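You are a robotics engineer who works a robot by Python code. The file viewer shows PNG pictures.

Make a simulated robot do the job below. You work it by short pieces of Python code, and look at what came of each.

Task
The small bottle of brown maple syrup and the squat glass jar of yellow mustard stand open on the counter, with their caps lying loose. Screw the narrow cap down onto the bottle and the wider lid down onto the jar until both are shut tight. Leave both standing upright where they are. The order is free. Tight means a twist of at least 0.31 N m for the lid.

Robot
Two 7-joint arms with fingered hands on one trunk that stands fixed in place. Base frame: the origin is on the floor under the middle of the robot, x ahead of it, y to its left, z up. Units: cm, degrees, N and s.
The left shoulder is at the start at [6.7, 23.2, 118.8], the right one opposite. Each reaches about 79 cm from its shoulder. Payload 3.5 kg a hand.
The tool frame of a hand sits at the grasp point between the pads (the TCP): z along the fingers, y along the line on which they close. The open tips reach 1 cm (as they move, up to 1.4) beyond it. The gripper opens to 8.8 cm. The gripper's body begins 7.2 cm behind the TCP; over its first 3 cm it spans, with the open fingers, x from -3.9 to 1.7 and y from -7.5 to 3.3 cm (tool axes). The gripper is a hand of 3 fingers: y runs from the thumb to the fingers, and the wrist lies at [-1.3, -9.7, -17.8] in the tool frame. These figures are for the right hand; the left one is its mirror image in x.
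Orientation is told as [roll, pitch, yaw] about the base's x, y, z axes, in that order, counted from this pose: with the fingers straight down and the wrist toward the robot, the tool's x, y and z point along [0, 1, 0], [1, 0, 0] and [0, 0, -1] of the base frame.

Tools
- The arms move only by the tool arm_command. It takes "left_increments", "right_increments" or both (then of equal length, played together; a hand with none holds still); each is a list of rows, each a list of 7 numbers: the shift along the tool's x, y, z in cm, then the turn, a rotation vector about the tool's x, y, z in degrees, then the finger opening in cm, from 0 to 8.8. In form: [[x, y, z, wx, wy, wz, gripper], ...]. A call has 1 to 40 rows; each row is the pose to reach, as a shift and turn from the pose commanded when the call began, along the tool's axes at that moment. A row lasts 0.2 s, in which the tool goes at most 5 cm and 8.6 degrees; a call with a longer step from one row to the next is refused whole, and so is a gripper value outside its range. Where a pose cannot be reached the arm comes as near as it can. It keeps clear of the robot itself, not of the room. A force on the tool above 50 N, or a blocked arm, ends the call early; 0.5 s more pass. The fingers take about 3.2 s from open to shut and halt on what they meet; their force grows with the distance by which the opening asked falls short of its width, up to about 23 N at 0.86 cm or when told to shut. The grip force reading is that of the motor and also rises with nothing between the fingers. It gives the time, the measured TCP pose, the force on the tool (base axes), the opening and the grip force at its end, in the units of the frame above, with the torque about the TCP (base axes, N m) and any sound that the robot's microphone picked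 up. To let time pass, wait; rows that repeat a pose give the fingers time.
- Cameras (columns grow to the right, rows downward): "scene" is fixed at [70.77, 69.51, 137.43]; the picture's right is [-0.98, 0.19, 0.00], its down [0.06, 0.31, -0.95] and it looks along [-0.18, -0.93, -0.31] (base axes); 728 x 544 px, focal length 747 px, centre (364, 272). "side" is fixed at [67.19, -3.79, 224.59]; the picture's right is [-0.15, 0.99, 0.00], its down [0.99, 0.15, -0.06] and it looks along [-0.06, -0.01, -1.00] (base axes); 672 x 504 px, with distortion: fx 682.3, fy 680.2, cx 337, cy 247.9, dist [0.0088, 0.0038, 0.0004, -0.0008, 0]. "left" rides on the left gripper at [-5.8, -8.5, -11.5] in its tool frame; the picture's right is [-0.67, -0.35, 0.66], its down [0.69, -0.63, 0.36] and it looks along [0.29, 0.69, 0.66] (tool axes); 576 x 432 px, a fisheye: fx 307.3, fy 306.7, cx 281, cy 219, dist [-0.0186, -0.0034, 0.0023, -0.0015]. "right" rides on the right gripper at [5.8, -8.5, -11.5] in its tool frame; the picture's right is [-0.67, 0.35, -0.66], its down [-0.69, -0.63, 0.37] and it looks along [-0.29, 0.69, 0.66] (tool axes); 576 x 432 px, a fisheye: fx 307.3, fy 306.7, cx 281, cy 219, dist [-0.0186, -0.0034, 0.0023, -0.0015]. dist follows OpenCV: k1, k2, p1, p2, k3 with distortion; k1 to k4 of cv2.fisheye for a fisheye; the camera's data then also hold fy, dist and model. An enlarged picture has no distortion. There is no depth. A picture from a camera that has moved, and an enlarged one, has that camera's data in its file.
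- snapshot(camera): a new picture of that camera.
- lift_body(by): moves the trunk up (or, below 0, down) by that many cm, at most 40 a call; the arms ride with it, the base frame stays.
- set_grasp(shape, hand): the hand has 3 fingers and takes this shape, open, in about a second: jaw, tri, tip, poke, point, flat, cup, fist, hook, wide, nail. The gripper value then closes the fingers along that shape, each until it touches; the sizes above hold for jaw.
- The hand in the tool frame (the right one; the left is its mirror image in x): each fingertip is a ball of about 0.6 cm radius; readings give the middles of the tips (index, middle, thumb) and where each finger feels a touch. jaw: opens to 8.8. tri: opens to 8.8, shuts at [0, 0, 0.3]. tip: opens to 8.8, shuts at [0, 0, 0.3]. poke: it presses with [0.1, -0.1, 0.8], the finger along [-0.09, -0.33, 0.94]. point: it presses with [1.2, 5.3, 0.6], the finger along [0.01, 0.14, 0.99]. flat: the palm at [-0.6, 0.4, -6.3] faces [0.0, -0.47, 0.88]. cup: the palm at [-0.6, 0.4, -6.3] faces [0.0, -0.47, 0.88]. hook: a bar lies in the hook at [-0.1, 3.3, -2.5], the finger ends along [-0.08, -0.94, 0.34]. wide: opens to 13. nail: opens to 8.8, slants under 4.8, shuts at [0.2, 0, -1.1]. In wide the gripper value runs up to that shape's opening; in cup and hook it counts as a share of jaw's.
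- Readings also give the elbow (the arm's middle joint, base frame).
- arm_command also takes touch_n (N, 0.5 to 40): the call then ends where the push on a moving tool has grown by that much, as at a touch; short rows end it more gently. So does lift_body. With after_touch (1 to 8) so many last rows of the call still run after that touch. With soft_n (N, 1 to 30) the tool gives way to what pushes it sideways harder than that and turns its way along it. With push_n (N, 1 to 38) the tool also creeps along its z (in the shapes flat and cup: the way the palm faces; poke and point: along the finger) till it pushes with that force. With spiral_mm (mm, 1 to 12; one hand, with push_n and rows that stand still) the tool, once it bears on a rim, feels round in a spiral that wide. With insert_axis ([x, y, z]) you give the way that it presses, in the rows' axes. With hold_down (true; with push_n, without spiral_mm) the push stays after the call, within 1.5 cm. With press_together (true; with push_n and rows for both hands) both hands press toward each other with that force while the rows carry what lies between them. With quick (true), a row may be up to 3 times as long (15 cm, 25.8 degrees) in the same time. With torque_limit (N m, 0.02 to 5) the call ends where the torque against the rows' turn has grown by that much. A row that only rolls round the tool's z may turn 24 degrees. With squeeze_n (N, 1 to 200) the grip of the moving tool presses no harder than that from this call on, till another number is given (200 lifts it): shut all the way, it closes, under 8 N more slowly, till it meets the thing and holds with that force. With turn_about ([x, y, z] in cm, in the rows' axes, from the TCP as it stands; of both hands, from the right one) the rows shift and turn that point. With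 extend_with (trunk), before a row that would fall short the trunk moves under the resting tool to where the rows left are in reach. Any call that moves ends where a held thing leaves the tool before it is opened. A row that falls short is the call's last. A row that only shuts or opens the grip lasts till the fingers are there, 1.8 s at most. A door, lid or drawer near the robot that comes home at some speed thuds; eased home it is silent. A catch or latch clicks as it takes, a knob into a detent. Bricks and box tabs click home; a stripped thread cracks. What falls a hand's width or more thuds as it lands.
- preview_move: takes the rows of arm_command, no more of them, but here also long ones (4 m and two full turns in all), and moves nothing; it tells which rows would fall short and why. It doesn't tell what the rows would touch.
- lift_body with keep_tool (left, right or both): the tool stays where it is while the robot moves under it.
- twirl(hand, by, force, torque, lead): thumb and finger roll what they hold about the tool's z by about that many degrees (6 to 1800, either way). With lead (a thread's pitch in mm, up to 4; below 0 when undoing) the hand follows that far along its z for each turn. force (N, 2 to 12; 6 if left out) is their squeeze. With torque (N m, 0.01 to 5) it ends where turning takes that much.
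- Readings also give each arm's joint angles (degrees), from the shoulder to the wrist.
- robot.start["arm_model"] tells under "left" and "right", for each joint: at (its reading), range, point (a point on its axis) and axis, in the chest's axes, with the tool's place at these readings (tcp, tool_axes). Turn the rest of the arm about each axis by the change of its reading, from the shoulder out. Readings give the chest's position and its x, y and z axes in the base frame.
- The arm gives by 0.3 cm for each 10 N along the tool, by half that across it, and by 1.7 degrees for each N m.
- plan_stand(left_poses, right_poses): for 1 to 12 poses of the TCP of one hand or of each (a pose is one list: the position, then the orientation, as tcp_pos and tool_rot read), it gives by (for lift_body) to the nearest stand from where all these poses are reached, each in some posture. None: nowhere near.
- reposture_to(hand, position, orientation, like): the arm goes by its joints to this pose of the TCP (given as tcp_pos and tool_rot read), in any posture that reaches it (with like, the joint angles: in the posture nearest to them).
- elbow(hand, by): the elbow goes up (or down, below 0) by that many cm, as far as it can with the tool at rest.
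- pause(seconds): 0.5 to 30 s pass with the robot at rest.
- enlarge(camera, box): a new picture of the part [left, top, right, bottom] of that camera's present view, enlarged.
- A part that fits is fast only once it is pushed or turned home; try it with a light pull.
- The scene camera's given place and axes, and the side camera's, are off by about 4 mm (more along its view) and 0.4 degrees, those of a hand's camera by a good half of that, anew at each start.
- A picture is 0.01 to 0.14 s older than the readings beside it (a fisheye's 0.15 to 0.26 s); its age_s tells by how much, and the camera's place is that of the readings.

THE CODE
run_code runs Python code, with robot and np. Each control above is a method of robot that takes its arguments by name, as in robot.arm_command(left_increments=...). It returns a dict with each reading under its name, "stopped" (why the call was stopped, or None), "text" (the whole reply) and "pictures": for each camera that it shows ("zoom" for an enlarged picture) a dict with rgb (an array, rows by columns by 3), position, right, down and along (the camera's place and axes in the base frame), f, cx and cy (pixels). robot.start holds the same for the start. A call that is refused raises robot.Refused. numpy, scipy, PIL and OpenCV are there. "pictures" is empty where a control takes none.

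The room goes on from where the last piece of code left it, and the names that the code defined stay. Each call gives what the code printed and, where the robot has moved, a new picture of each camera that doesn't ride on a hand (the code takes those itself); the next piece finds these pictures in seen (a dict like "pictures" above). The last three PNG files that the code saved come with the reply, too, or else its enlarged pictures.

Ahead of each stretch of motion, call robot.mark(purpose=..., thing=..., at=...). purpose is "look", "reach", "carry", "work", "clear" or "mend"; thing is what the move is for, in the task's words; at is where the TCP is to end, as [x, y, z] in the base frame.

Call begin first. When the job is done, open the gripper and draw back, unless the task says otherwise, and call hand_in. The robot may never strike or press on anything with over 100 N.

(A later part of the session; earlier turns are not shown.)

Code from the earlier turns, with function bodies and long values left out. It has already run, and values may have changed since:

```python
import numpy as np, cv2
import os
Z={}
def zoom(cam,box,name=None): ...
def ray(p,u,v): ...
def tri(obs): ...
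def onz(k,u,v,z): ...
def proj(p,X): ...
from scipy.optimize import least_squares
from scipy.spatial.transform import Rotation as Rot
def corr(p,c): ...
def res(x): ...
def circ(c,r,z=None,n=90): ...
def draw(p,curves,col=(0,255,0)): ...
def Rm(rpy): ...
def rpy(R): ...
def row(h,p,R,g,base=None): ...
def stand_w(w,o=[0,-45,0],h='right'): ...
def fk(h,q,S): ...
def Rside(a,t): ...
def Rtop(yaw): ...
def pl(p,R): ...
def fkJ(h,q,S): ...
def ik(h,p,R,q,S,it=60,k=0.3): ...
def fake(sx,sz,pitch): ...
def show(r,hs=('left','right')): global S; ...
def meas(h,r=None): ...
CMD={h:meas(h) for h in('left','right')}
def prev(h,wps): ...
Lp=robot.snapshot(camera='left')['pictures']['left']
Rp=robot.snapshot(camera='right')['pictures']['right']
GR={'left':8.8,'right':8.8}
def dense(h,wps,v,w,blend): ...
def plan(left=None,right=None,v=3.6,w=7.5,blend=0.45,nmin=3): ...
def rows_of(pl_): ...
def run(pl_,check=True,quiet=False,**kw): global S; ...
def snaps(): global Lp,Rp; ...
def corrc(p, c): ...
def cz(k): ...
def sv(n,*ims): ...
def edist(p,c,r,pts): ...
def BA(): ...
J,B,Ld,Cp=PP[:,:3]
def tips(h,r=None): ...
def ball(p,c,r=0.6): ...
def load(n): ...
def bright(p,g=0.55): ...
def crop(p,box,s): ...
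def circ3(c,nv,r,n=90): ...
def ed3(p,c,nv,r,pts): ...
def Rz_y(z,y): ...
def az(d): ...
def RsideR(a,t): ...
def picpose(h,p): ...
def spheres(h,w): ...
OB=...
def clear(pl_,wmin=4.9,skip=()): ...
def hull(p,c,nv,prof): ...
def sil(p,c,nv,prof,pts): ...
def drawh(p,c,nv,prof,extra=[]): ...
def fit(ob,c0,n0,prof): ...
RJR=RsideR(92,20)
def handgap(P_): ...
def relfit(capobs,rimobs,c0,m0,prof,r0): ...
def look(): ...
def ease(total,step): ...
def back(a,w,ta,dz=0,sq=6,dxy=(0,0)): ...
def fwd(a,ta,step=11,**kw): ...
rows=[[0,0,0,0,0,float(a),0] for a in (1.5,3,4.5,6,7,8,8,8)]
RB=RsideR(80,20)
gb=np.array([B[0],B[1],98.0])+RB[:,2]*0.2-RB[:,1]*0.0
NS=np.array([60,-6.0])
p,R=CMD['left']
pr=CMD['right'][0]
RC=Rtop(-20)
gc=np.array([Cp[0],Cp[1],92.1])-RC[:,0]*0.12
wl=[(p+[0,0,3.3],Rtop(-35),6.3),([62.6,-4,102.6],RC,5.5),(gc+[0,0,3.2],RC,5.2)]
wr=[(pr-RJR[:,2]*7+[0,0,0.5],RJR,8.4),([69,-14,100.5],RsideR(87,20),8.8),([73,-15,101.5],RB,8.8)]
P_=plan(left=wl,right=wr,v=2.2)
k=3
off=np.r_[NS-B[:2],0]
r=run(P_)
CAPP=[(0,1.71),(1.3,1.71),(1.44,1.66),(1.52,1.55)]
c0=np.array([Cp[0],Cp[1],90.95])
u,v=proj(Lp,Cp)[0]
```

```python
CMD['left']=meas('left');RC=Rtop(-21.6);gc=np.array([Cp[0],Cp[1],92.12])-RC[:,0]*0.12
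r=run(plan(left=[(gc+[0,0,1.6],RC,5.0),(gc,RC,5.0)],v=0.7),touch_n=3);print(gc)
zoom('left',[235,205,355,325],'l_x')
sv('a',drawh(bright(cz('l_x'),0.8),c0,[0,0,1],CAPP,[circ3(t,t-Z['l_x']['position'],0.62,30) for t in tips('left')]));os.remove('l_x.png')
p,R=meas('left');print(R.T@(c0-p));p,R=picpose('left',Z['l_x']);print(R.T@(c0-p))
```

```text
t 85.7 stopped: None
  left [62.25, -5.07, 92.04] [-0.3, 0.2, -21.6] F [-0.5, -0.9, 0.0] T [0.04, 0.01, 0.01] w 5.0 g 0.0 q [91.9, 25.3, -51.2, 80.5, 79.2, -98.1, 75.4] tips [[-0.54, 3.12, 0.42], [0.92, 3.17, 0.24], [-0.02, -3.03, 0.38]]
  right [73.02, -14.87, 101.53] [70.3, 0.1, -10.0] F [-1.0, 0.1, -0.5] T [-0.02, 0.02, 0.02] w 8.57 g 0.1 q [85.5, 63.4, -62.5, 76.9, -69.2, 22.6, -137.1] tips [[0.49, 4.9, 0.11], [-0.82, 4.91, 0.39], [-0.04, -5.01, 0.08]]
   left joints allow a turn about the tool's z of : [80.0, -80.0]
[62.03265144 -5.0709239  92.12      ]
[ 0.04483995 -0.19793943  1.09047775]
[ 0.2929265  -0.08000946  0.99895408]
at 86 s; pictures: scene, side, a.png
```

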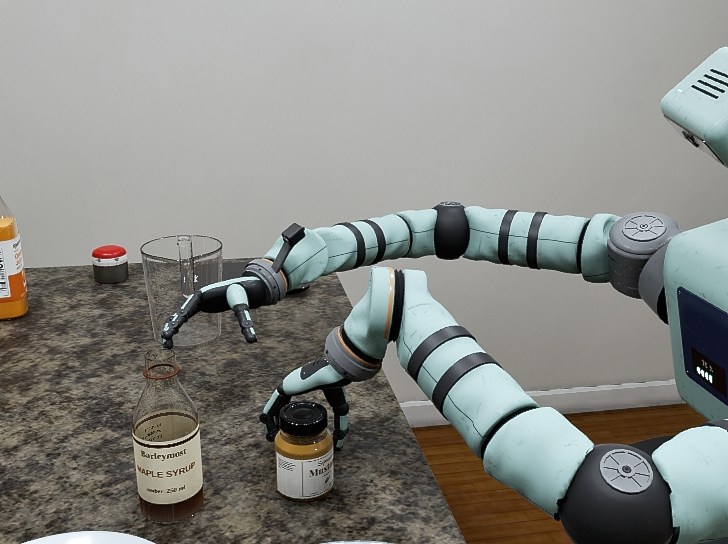

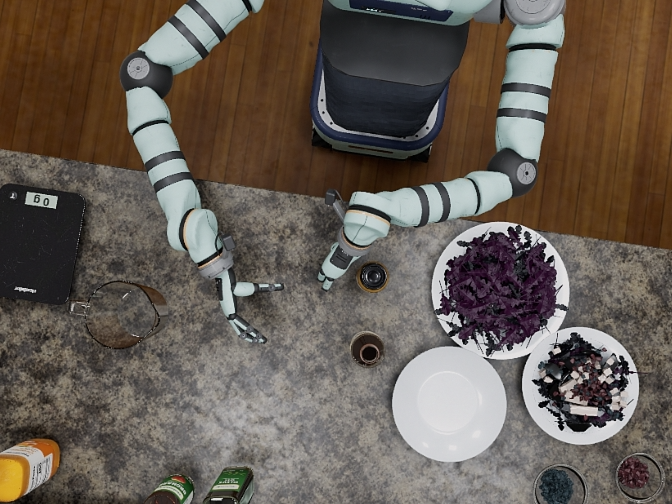

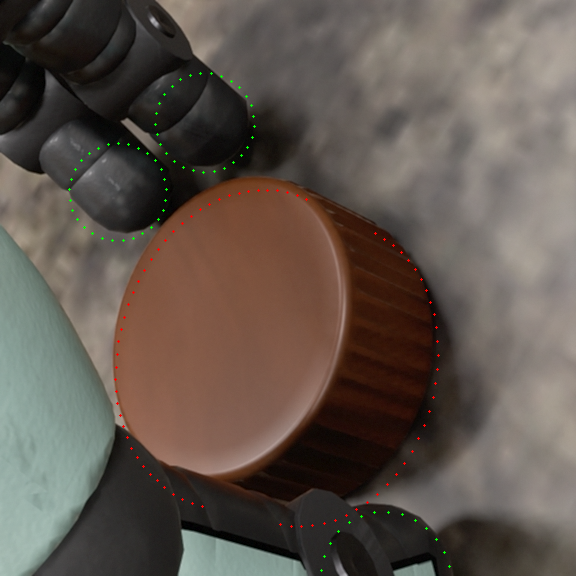

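```python
CMD['left']=meas('left');p,R=CMD['left']
r=run({'left':[(p,R,0)]},squeeze_n=2.5)
zoom('left',[235,205,355,325],'l_y');os.remove('l_y.png')
if all(t is not None for t in r.get('left_touch',[None])):
    robot.mark(purpose='carry',thing='narrow cap',at=[60,-6,108.3])
    r=run(plan(left=[(p+[0,-0.1,2.0],R,0)],v=0.7))
zoom('left',[235,205,355,325],'l_x');os.remove('l_x.png')
sv('a',bright(Z['l_y'],0.8)['rgb'],bright(Z['l_x'],0.8)['rgb'])
```

```text
t 87.2 stopped: None
  left [62.24, -5.08, 92.05] [-0.3, 0.2, -21.6] F [-0.9, 0.2, 0.7] T [0.0, -0.04, 0.0] w 2.71 g 2.6 q [91.9, 25.3, -51.2, 80.5, 79.3, -98.1, 75.4] tips [[-0.45, 1.86, 0.47], [0.91, 1.85, 0.28], [0.09, -2.38, 0.27]]
  right [73.01, -14.87, 101.53] [70.3, 0.1, -10.0] F [0.2, -0.6, -1.1] T [-0.02, 0.0, -0.01] w 8.57 g 0.1 q [85.5, 63.4, -62.5, 76.9, -69.2, 22.6, -137.1] tips [[0.49, 4.9, 0.11], [-0.82, 4.91, 0.39], [-0.04, -5.01, 0.08]]
   left_mean force : [-0.16, -0.02, 0.18]
   left_touch : [[-0.5, 1.46, 0.37], [0.58, 1.25, 0.28], [-0.02, -1.94, 0.26]]
   right_mean force : [0.09, -0.13, -0.02]
   left joints allow a turn about the tool's z of : [80.0, -80.0]
t 88.4 stopped: None
  left [62.19, -5.12, 94.02] [-0.3, 0.2, -21.6] F [0.1, -0.1, 0.1] T [0.0, -0.01, -0.04] w 2.8 g 2.2 q [94.0, 25.5, -50.3, 79.9, 81.7, -100.0, 75.7] tips [[-0.45, 1.86, 0.47], [0.91, 1.85, 0.28], [-0.02, -2.27, 0.2]]
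  right [73.02, -14.86, 101.53] [70.3, 0.1, -10.0] F [0.0, 0.1, 0.1] T [0.03, -0.03, 0.04] w 8.57 g 0.0 q [85.5, 63.4, -62.5, 76.9, -69.2, 22.6, -137.1] tips [[0.49, 4.9, 0.11], [-0.82, 4.91, 0.39], [-0.04, -5.01, 0.08]]
   left_touch : [[-0.55, 1.45, 0.44], [0.67, 1.35, 0.31], [-0.07, -1.84, 0.2]]
   left joints allow a turn about the tool's z of : [80.0, -80.0]
at 88 s; pictures: scene, side, a.png
```

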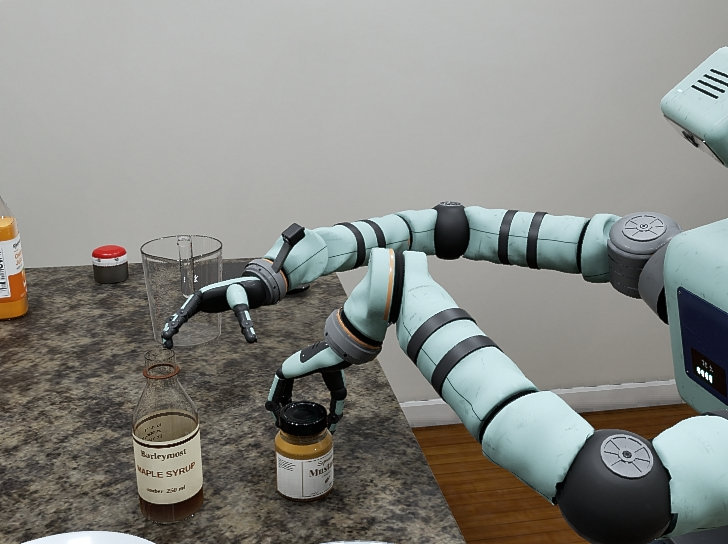

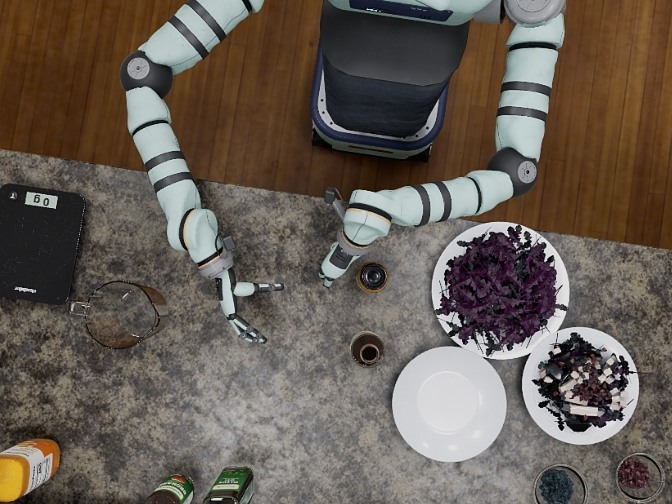

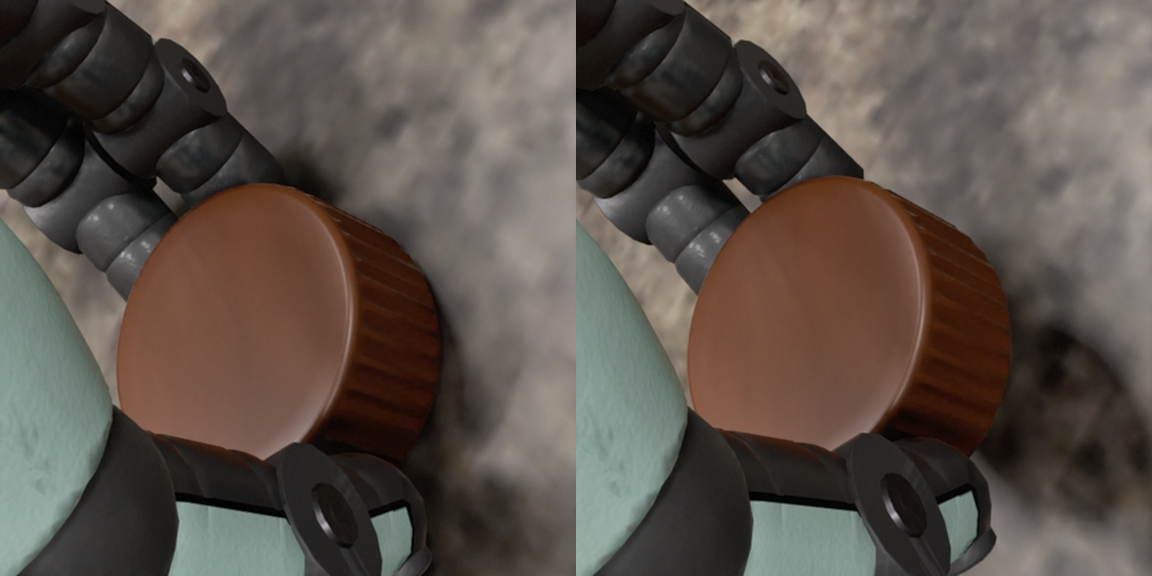

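```python
CMD['left']=meas('left');CMD['right']=meas('right')
for y0,y1 in((15,-80),(22,-88),(28,-95)):
    prev('left',[([60,-6,113],Rtop(y0-10)),([60,-6,110],Rtop(y0)),([60,-6,108],Rtop(y0)),([60,-6,108],Rtop(y1)),([60,-6,108],Rtop(y0))])
wl=[([61.5,-5.5,102],Rtop(-18),0),([60,-5.5,113],Rtop(8),0)]
wr=[(gb-RB[:,2]*10,RB,8.8),(gb-RB[:,2]*5,RB,8.8)]
P_=plan(left=wl,right=wr,v=2.6);del OB['cap'];clear(P_,wmin=3.4);handgap(P_)
r=run(P_);print(CMD['left'][0],CMD['right'][0])
snaps();zoom('left',[235,205,355,325],'l_x');os.remove('l_x.png')
u,v=proj(Rp,[B[0],B[1],101])[0];zoom('right',[max(0,u-130),max(0,v-130),u+130,v+130],'r_x');os.remove('r_x.png')
zoom('side',[305,305,417,389],'t_x');os.remove('t_x.png')
sv('a',bright(Z['l_x'],0.8)['rgb'],draw(cz('r_x'),[circ(B,1.43),circ(B,3.05,100),circ(B,3.05,93)]),draw(cz('t_x'),[circ(B,1.43),circ(B,3.05,98)]+[ball(Z['t_x'],c) for c in tips('right')]))
```

```text
every row is in reach
left fingertips at the last pose, as now bent (base frame): [[61.8, -6.0, 107.7], [61.4, -4.6, 107.8], [57.7, -6.6, 107.8]]
every row is in reach
left fingertips at the last pose, as now bent (base frame): [[61.8, -5.8, 107.7], [61.2, -4.5, 107.8], [57.8, -6.8, 107.8]]
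every row is in reach
left fingertips at the last pose, as now bent (base frame): [[61.7, -5.6, 107.7], [61.1, -4.3, 107.8], [57.9, -7.1, 107.8]]
left 10 {'jar': (3.8, 0, 11), 'lid': (3.5, 0, 14), 'counter': (2.6, 0, 9)}
right 10 {'jar': (4.7, 9, 0), 'bot': (2.6, 9, 4), 'neck': (3.8, 9, 4), 'lid': (4.8, 9, 0)}
hand gap [6.1 5.1 4.2 4.1 4.7 4.1 2.6 2.1 2.3 2.6]
t 91.4 stopped: None
  left [60.04, -5.54, 113.0] [0.2, 0.0, 7.8] F [-0.1, 0.2, 0.2] T [-0.07, -0.03, -0.03] w 2.69 g 2.5 q [124.0, 21.9, -54.9, 60.7, 108.3, -130.6, 113.2] tips [[-0.45, 1.86, 0.47], [0.83, 1.82, 0.45], [-0.02, -2.27, 0.2]]
  right [76.5, -1.04, 99.22] [69.9, -0.2, -9.8] F [-0.1, -0.1, 0.0] T [0.05, 0.03, 0.0] w 8.57 g 0.0 q [99.9, 43.7, -82.2, 62.9, -76.3, 10.0, -115.1] tips [[0.49, 4.9, 0.11], [-0.82, 4.91, 0.39], [-0.04, -5.01, 0.08]]
   left_touch : [[-0.43, 1.38, 0.41], None, [0.0, -1.75, 0.19]]
   left joints allow a turn about the tool's z of : [100.0, -30.0]
   right joints allow a turn about the tool's z of : [60.0, 0.0]
[ 60.   -5.5 113. ] [76.41906916 -1.01492979 99.64169669]
at 91 s; pictures: scene, side, hands.png, a.png
```

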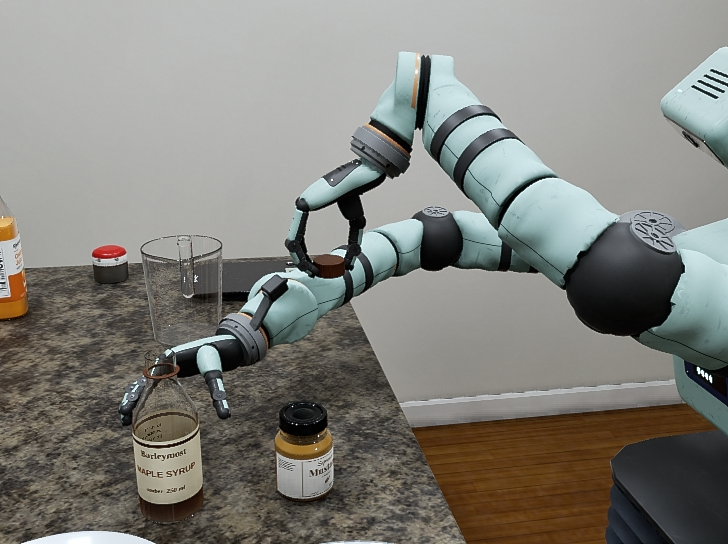

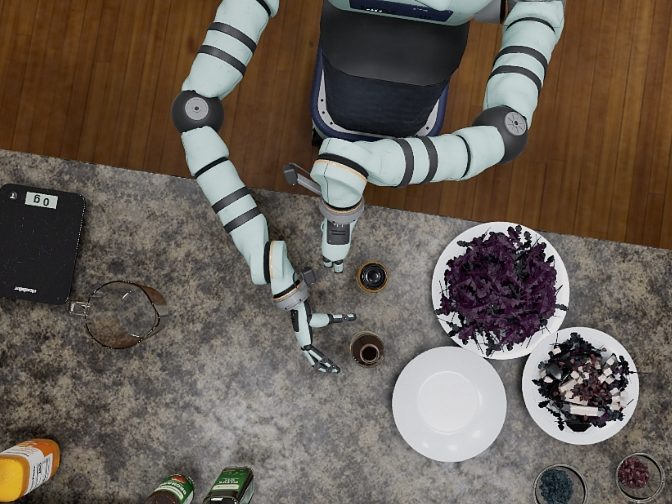

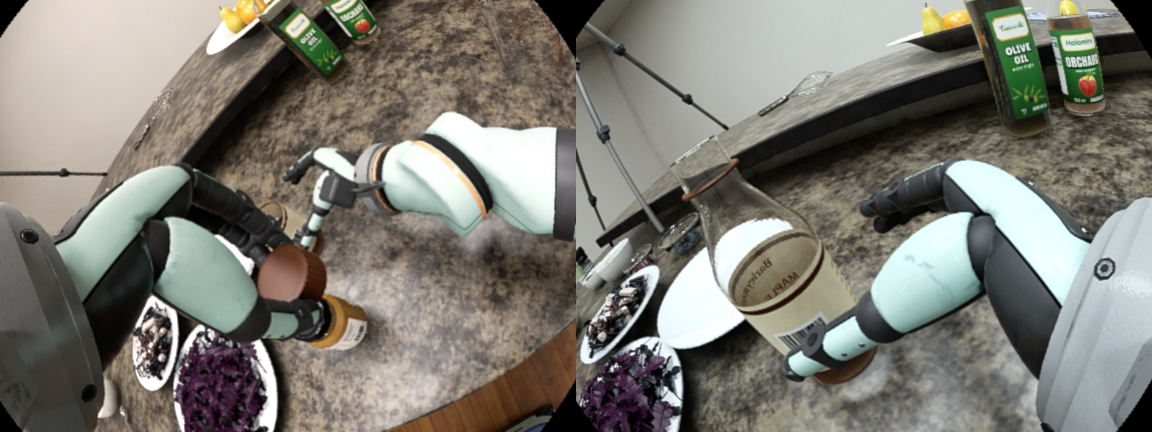

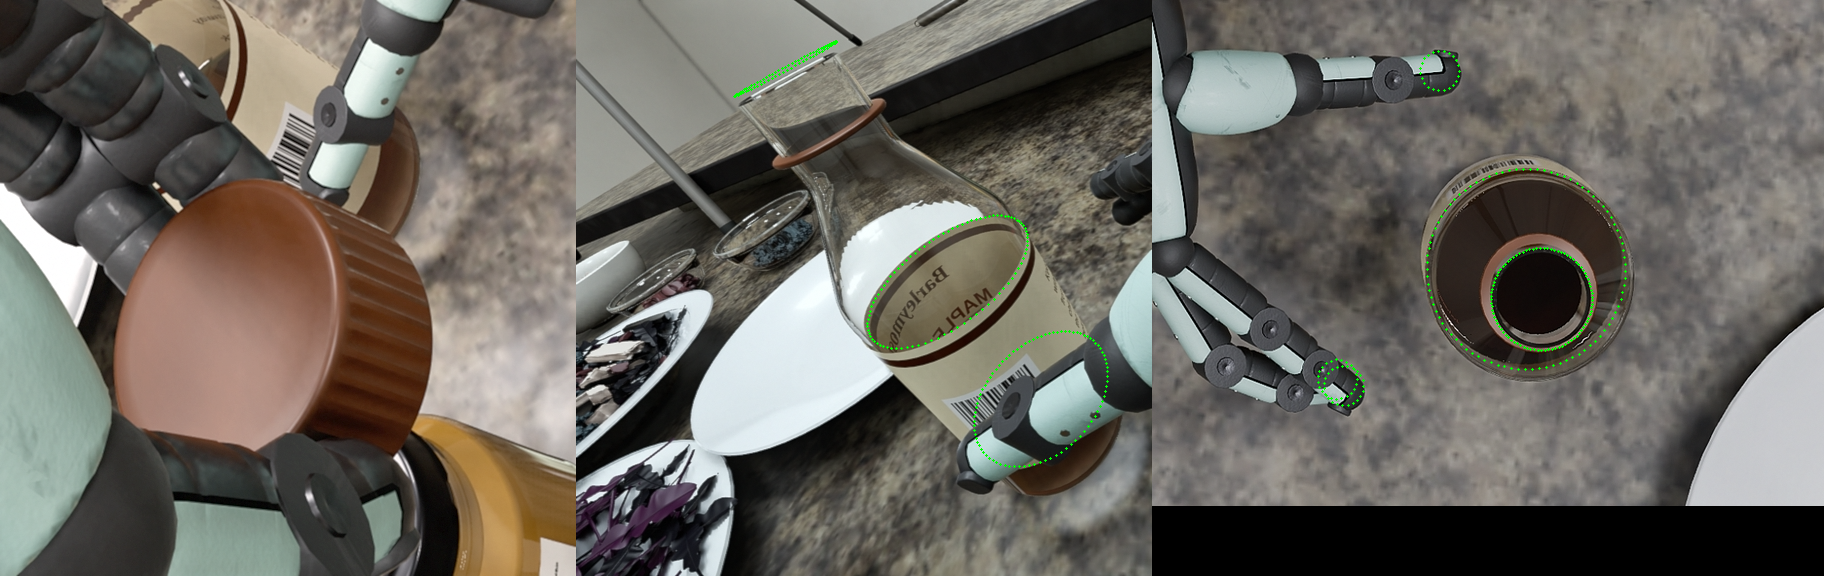

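```python
zoom('scene',[105,335,245,535],'s_b0');os.remove('s_b0.png')
CMD['right']=meas('right')
gb=np.array([B[0],B[1],97.8])+RB[:,2]*0.15
robot.mark(purpose='reach',thing='maple syrup bottle',at=[float(v) for v in gb])
P_=plan(right=[(gb,RB,8.0)],v=1.3);clear(P_)
P_['right']+=[(gb,RB,7.4),(gb,RB,0)]
r=run(P_,squeeze_n=16);print(gb)
zoom('left',[235,205,355,325],'l_x');os.remove('l_x.png')
zoom('side',[305,305,417,389],'t_x');os.remove('t_x.png');zoom('scene',[105,335,245,535],'s_x');os.remove('s_x.png')
sv('a',bright(Z['l_x'],0.8)['rgb'],draw(cz('t_x'),[circ(B,1.43)]));sv('b',Z['s_b0']['rgb'],Z['s_x']['rgb'])
```

```text
right 5 {'jar': (4.4, 3, 1), 'bot': (0.7, 4, 9), 'neck': (1.9, 4, 9), 'lid': (4.7, 2, 1), 'counter': (5.1, 4, 9)}
t 94.7 stopped: None
  left [60.04, -5.5, 113.0] [0.2, 0.0, 7.8] F [0.1, -0.1, 0.0] T [-0.01, -0.01, -0.03] w 2.66 g 2.6 q [124.0, 21.9, -54.9, 60.7, 108.3, -130.6, 113.2] tips [[-0.56, 1.76, 0.45], [0.9, 1.69, 0.27], [0.02, -2.35, 0.32]]
  right [77.39, 3.47, 97.85] [69.9, -0.3, -10.2] F [0.2, 1.1, -0.5] T [-0.01, -0.01, -0.01] w 5.56 g 16.1 q [102.6, 35.7, -87.3, 55.8, -77.9, 6.6, -108.1] tips [[0.47, 3.3, 0.39], [-0.9, 3.55, 0.29], [-0.05, -3.18, 0.32]]
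   left_mean force : [0.06, -0.02, 0.07]
   left_touch : [[-0.37, 1.35, 0.44], [0.65, 1.22, 0.31], [-0.01, -1.92, 0.29]]
   right_mean force : [0.07, 0.37, 0.19]
   right_touch : [[0.41, 3.12, -0.08], [-0.82, 3.13, 0.28], [0.09, -2.79, 0.18]]
   right joints allow a turn about the tool's z of : [50.0, 0.0]
[77.22678992  3.56588227 97.74869698]
at 95 s; pictures: scene, side, a.png, b.png
```

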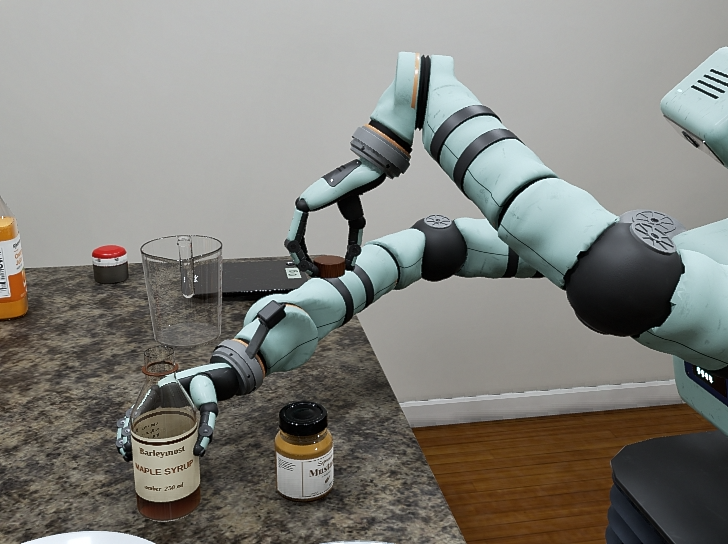

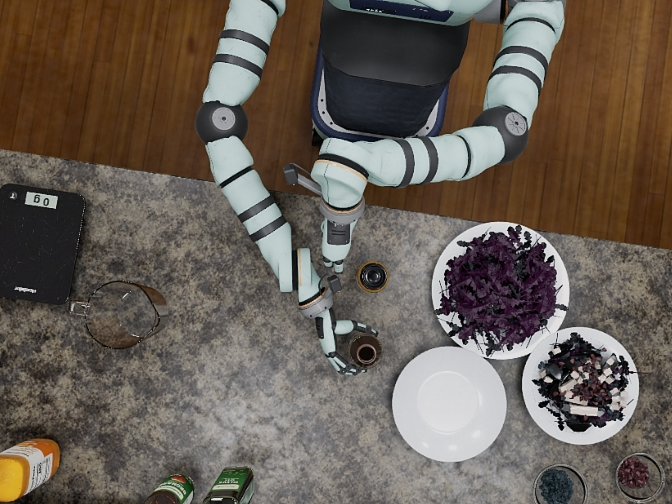

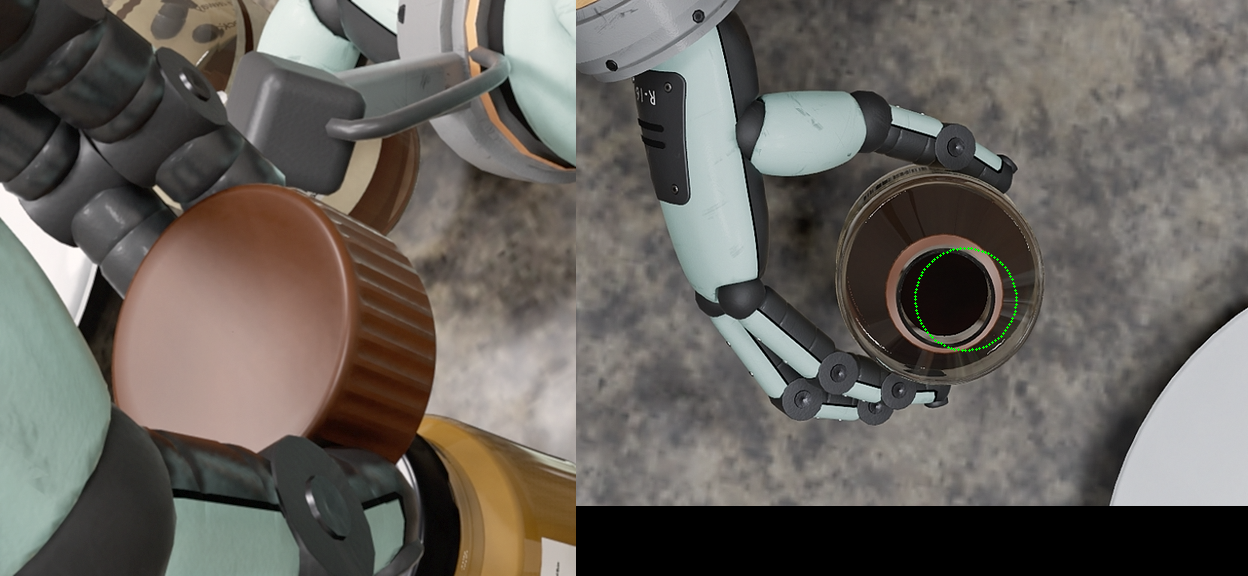

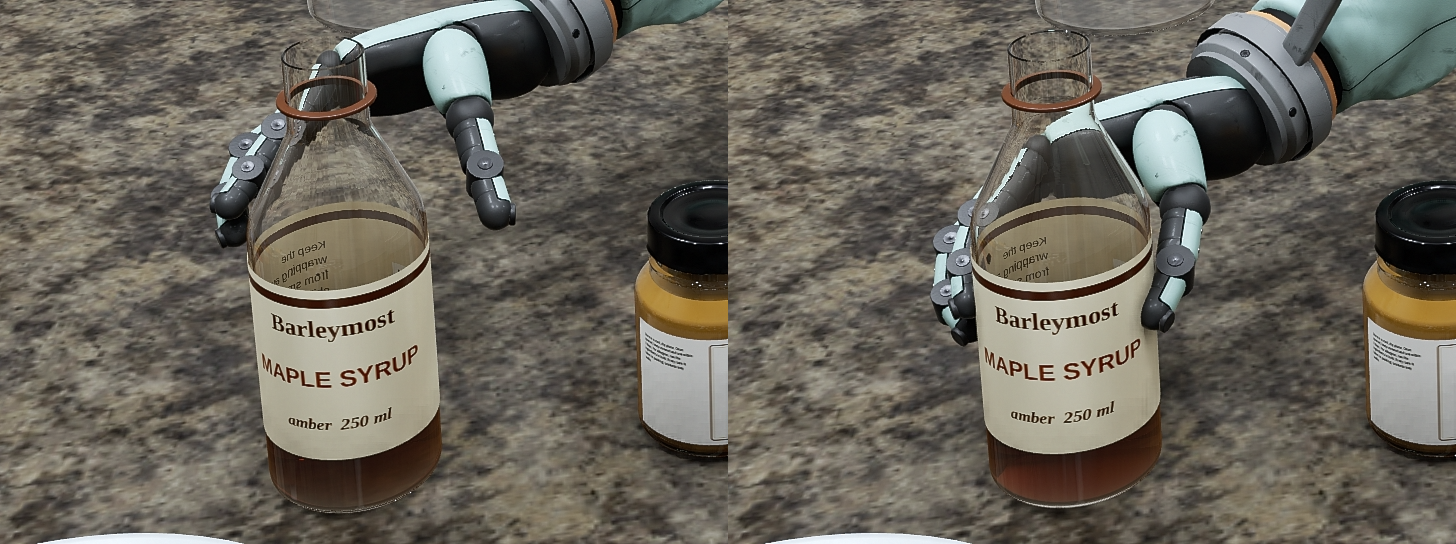

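```python
CMD['right']=meas('right');pb0,Rb0=CMD['right'];off=np.r_[NS-B[:2],0]
Rb1=Rot.from_euler('x',-1.8,degrees=True).as_matrix()@Rb0
robot.mark(purpose='carry',thing='maple syrup bottle',at=[float(v) for v in pb0+off])
P_=plan(right=[(pb0+[0,-0.2,1.2],Rb0,0),(pb0+[-4,-8.5,1.3],Rb1,0),(pb0+off+[1,0,1.2],Rb1,0),(pb0+off+[0,0,0.6],Rb1,0)],v=2.2)
clear(P_,wmin=6.2,skip=('bot','neck'));print(min(np.hypot(*(a[0][:2]-[63.9,2.7])) for a in P_['right']))
handgap({'left':[meas('left')+(3.4,)]*40,'right':P_['right']})
r=run(P_);print(CMD['right'][0])
snaps()
zoom('left',[235,205,355,325],'l_x');os.remove('l_x.png')
zoom('scene',[260,240,400,450],'s_x');zoom('right',[90,20,330,260],'r_x')
sv('a',bright(Z['l_x'],0.8)['rgb'],Z['r_x']['rgb'],Z['s_x']['rgb']);os.remove('r_x.png');os.remove('s_x.png')
```

```text
right 15 {'jar': (3.9, 8, 0), 'lid': (4.1, 8, 0), 'counter': (5.5, 0, 9)}
8.430287708229455
hand gap [3.4 2.8 2.1 2.  2.6 3.7 4.8 5.2 5.  5.2 6.  7.1 8.1 8.8 9. ]
t 98.9 stopped: None
  left [60.07, -5.56, 112.97] [0.2, 0.0, 7.8] F [0.2, -0.2, 0.1] T [0.03, 0.03, -0.01] w 2.66 g 2.6 q [123.9, 21.9, -54.9, 60.6, 108.2, -130.6, 113.1] tips [[-0.56, 1.76, 0.45], [0.9, 1.69, 0.27], [0.02, -2.35, 0.32]]
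  right [60.03, -5.87, 98.57] [68.1, -0.2, -10.3] F [0.4, -0.2, -4.4] T [0.03, 0.01, -0.04] w 5.54 g 16.2 q [132.0, 64.4, -130.2, 115.2, -22.2, -31.1, -127.8] tips [[0.36, 3.38, 0.37], [-0.9, 3.63, 0.33], [-0.05, -3.18, 0.32]]
   left_touch : [[-0.35, 1.29, 0.42], [0.73, 1.14, 0.24], [-0.04, -1.97, 0.29]]
   right_touch : [[0.35, 3.11, -0.06], [-0.85, 3.18, 0.31], [-0.01, -2.77, 0.21]]
   right joints allow a turn about the tool's z of : [360.0, -210.0]
[60.18768647 -5.95706979 98.45      ]
at 99 s; pictures: scene, side, hands.png, a.png
```

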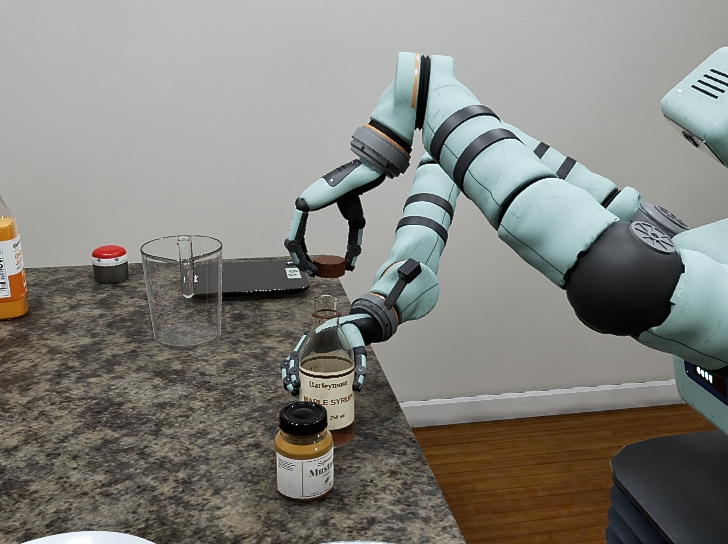

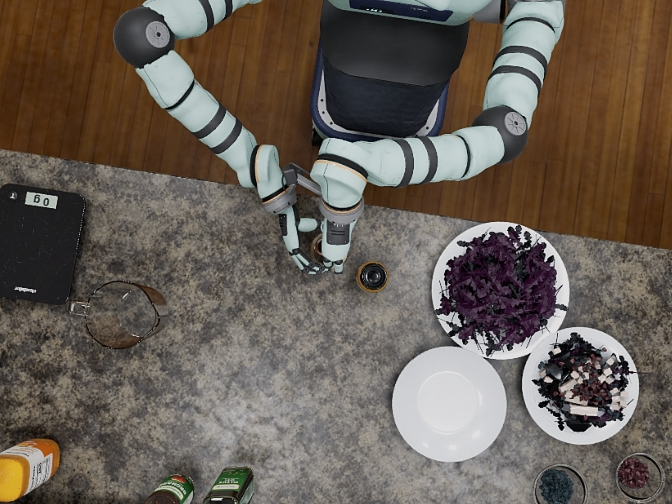

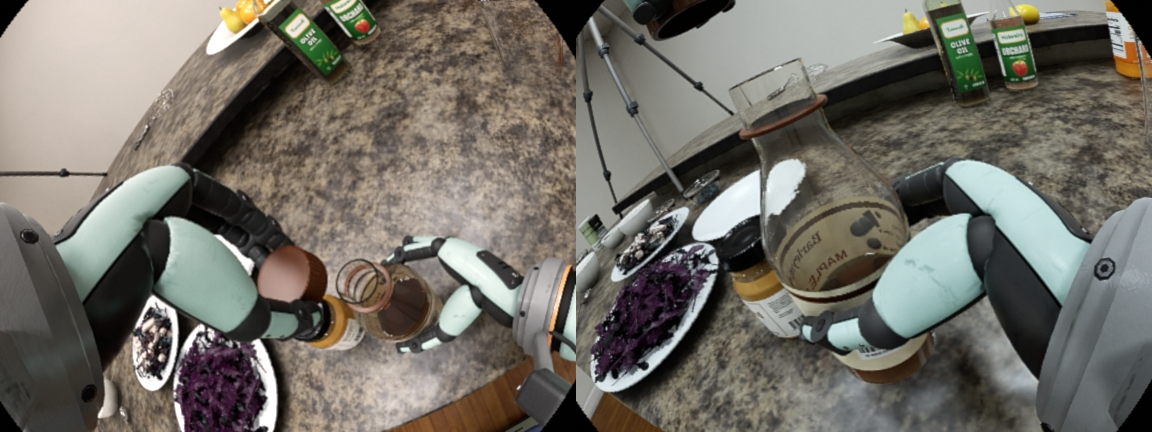

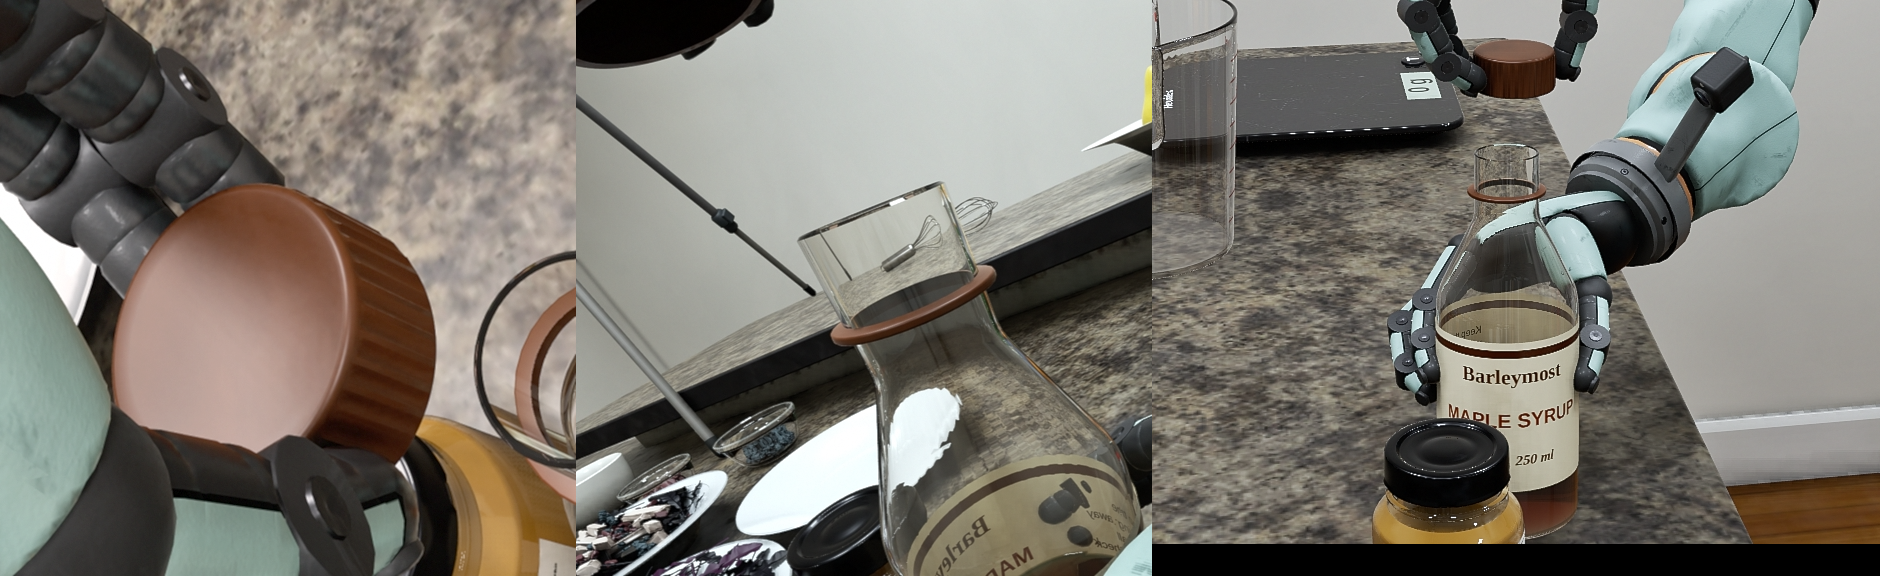

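```python
zoom('left',[325,235,450,360],'l_b');zoom('right',[145,45,375,395],'r_b');zoom('scene',[280,285,375,450],'s_b')
Bm=B+meas('right')[0]-pb0+[0,-0.27,0]
def bcurves(m,n=[0,0,1]):
    n=np.array(n)/np.linalg.norm(n);return [circ3(m,n,1.43),circ3(m-n*7.7,n,3.17),circ3(m-n*14.6,n,3.17)]
sv('a',draw(cz('l_b'),bcurves(Bm)),draw(cz('r_b'),bcurves(Bm)));sv('b',draw(cz('s_b0'),bcurves(B)),draw(cz('s_b'),bcurves(Bm)))
for k in('l_b','r_b','s_b'):os.remove(k+'.png')
print(Bm)
```

```text
[ 59.84231353  -6.18293021 108.5186577 ]
at 99 s; pictures: a.png, b.png
```

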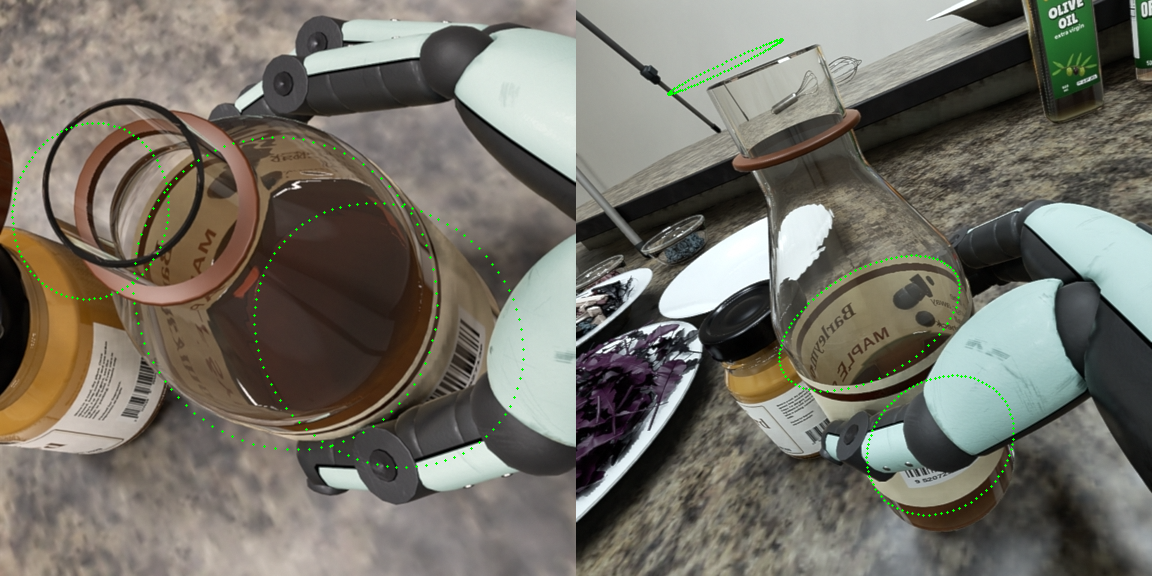

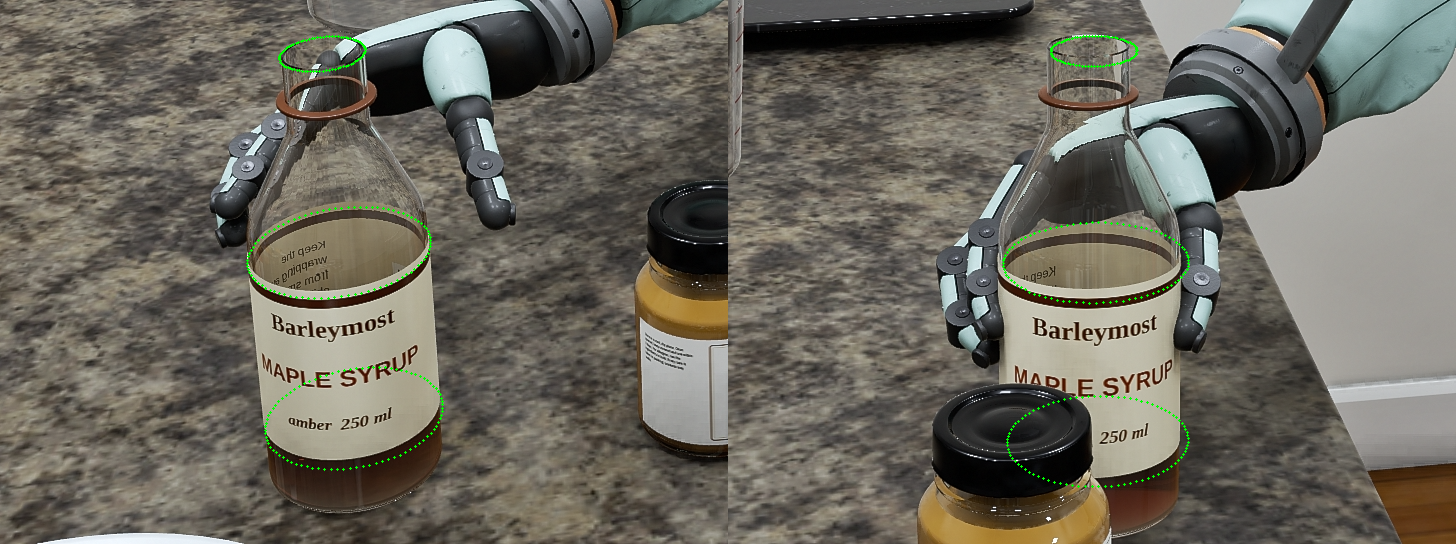

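```python
def bfit(obs,m0,free=False,hs=(0,7.32,14.27),rs=(1.43,3.1,3.1)):
    ks=sorted({o[0] for o in obs})
    def cam(k,x):
        p=dict(cz(k));i=ks.index(k);p['position']=p['position']+x[5+3*i:8+3*i];return p
    def f(x):
        n=np.r_[x[3:5],1];n/=np.linalg.norm(n)
        return np.concatenate([ed3(cam(k,x),x[:3]-n*hs[i],n,rs[i],pts)/0.05 for k,i,pts in obs]+[x[5:]/0.12])
    s=least_squares(f,np.r_[m0,0,0,np.zeros(3*len(ks))]);x=s.x;n=np.r_[x[3:5],1];n/=np.linalg.norm(n)
    print(s.fun.round(1));print('mouth',x[:3].round(2),'tilt',np.degrees(x[3:5]).round(1))
    sv('a',*[draw(cam(k,x),[circ3(x[:3]-n*h,n,r_) for h,r_ in zip(hs,rs)]) for k in ks]);return x[:3],n
sh=lambda pts,d:[(u-d,v) for u,v in pts]
bfit([('s_b0',0,[(281,56),(364,52),(322,71),(322,38)]),('s_b0',1,[(248,260),(330,287),(430,232)]),('s_b0',2,[(265,428),(335,460),(440,400)])],B)
Bm,Bn=bfit([('l_b',0,[(43,185),(122,98),(205,180),(128,267),(68,122),(180,122),(182,240),(68,243)]),
('r_b',0,sh([(708,87),(820,45),(765,61)],576)),('r_b',1,sh([(776,345),(800,372),(850,385),(900,376)],576)),('r_b',2,sh([(895,495),(935,506),(975,495),(1005,460)],576)),
('s_b',0,sh([(1047,50),(1131,47)],728)),('s_b',1,sh([(1001,265),(1040,285),(1090,290),(1140,282),(1180,258)],728)),('s_b',2,sh([(1120,476),(1160,463),(1181,438)],728))],Bm+[0.2,-0.4,-0.2])
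```

```text
[-0.6 -0.9 -0.  -0.7  0.8 -0.2  1.4  0.7 -0.6  0.3 -0.  -0.   0. ]
mouth [ 77.17   3.53 107.83] tilt [-0.2  0. ]
[-0.2 -0.5 -0.3 -0.6  0.2 -1.3 -0.2 -1.3  0.1  2.1  0.6  7.  -0.8  0.2  3.2 -3.5 -1.4  1.3  0.8  0.3 -0.1  1.1  0.9  0.7 -0.7  0.2 -1.  -0.6  2.  -1.5 -0.7
 -0.1  1.3  0.7  0.2  0.2  0.1 -0.1]
mouth [ 59.88  -6.92 108.25] tilt [-1.1 -3.4]
at 99 s; pictures: a.png
```

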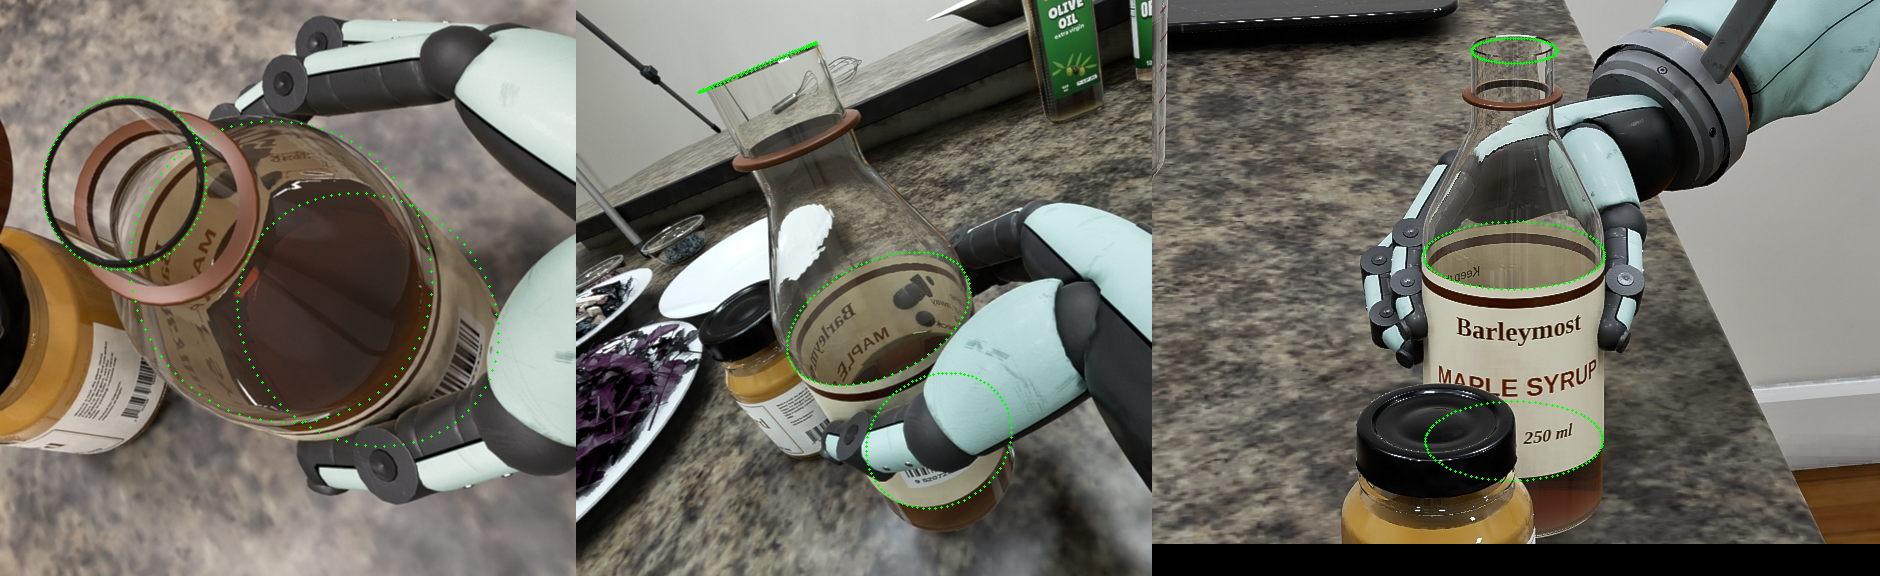

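```python
Bm,Bn=bfit([('l_b',0,[(43,185),(122,98),(205,180),(128,267),(68,122),(180,122),(182,240),(68,243)]),('l_b',1,[(300,436),(370,412),(420,350),(437,290)]),
('r_b',0,sh([(708,87),(820,45),(765,61)],576)),('r_b',1,sh([(800,372),(850,385),(900,376),(900,256),(945,262)],576)),('r_b',2,sh([(935,506),(975,495),(1005,460)],576)),
('s_b',0,sh([(1047,50),(1131,47)],728)),('s_b',1,sh([(1001,265),(1040,285),(1090,290),(1140,282),(1180,258)],728)),('s_b',2,sh([(1120,476),(1160,463),(1181,438)],728))],Bm,rs=(1.39,3.12,3.12))
print(onz(cz('l_b'),124,183,108.3),meas('right')[0])
```

```text
[ 0.2  0.4 -0.2 -0.8  1.  -0.7 -0.3 -1.3  1.7  1.  -0.8  0.4  0.9  0.2  1.7 -0.7 -0.2  2.2 -1.3 -2.8 -2.8  0.4  0.6 -0.1  1.2  0.7  1.1  1.3  0.  -0.1 -1.1
 -1.2  0.3 -0.3 -0.7 -1.7  0.6  0.7  1.2 -0.3  0.1  0.5]
mouth [ 59.87  -7.01 108.32] tilt [-0.7 -4. ]
[ 59.96588395  -6.8791351  108.3       ] [60.03 -5.87 98.57]
at 99 s; pictures: a.png
```

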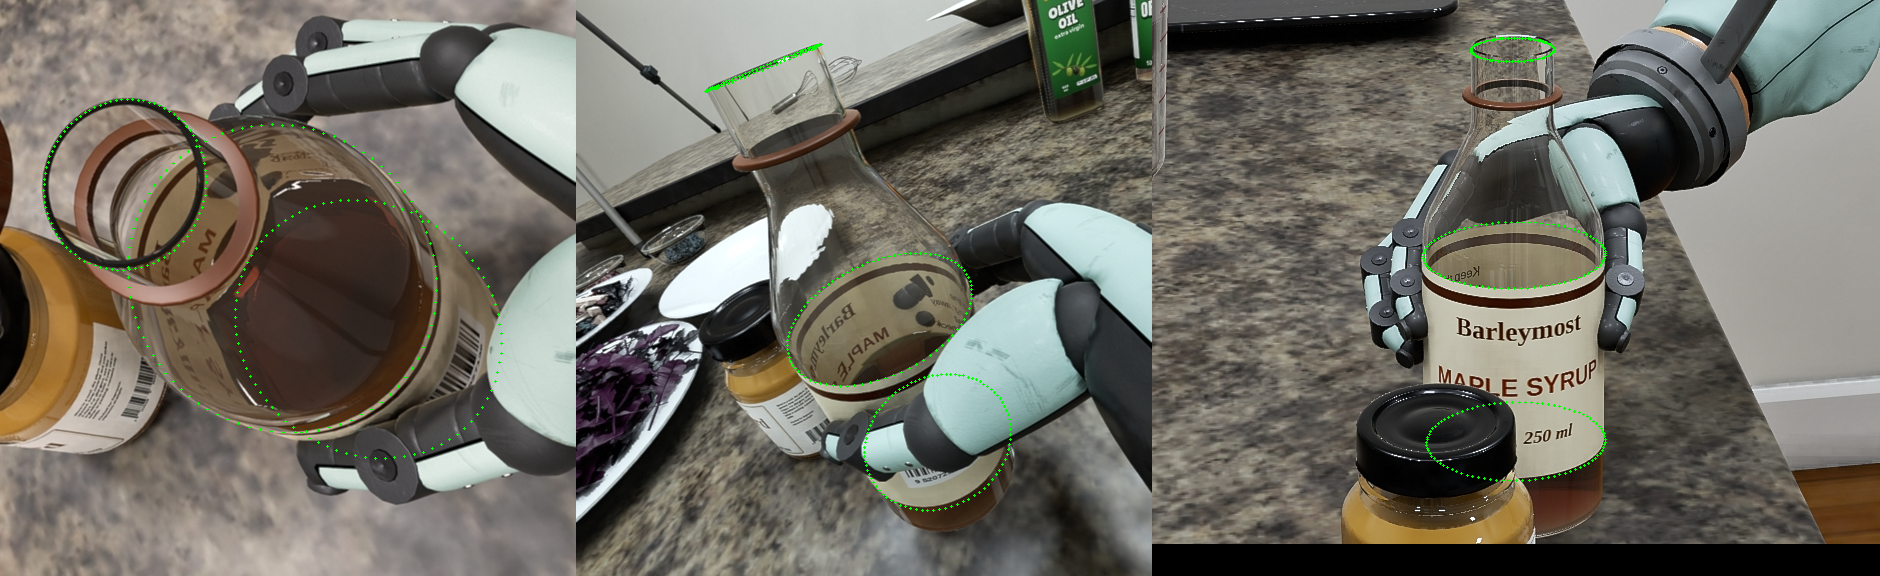

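```python
CMD['right']=meas('right');p,R=CMD['right']
def rx(a,b=0): return Rot.from_euler('xy',[a,b],degrees=True).as_matrix()
ps=[(p+[0,0,-0.1],rx(-2.5,0.3)@R,0),(p+[0,0,-0.22],rx(-4.6,0.6)@R,0)]+[(p+[0,0,-z],rx(-4.6,0.6)@R,0) for z in np.arange(0.35,1.0,0.1)]
r=run({'right':ps},touch_n=4.5)
zoom('left',[325,235,450,360],'l_b');zoom('right',[145,45,375,395],'r_b');zoom('scene',[280,285,375,450],'s_b')
def bcurves(m,n=[0,0,1]):
    n=np.array(n)/np.linalg.norm(n);return [circ3(m,n,1.39),circ3(m-n*7.32,n,3.12),circ3(m-n*14.27,n,3.12)]
Bm=np.array([60.0,-6.3,107.8])
for k in('l_b','r_b','s_b'):os.remove(k+'.png')
sv('a',*[draw(cz(k),bcurves(Bm)) for k in('l_b','r_b','s_b')])
zoom('left',[235,205,355,325],'l_x')
```

```text
t 101.4 stopped: stopped in row 9 (right hand): the force on the tool changed by as much as was asked; the commanded pose now lies on the row's line, as far along as the tool got
  left [60.05, -5.57, 112.97] [0.2, 0.0, 7.8] F [-0.3, -0.5, -0.4] T [-0.01, 0.03, 0.0] w 2.66 g 2.5 q [123.7, 21.9, -54.9, 60.6, 108.0, -130.4, 113.0] tips [[-0.56, 1.76, 0.45], [0.9, 1.69, 0.27], [0.02, -2.35, 0.32]]
  right [59.95, -5.95, 98.02] [63.4, -0.5, -10.2] F [-0.6, 0.6, -2.2] T [0.04, 0.05, -0.02] w 5.58 g 16.5 q [133.6, 63.2, -131.3, 114.9, -16.2, -28.9, -135.8] tips [[0.48, 3.41, 0.41], [-0.9, 3.63, 0.33], [-0.05, -3.18, 0.32]]
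   left_touch : [[-0.34, 1.24, 0.4], [0.71, 1.18, 0.28], [-0.01, -1.92, 0.31]]
   right_touch : [[0.45, 3.25, -0.08], [-0.86, 3.14, 0.25], [0.01, -2.73, 0.2]]
   right joints allow a turn about the tool's z of : [30.0, -210.0]
   stopped in row 9 (right hand) : the force on the tool changed by as much as was asked; the commanded pose now lies on the row's line, as far along as the tool got
at 101 s; pictures: scene, side, a.png, l_x.png
```

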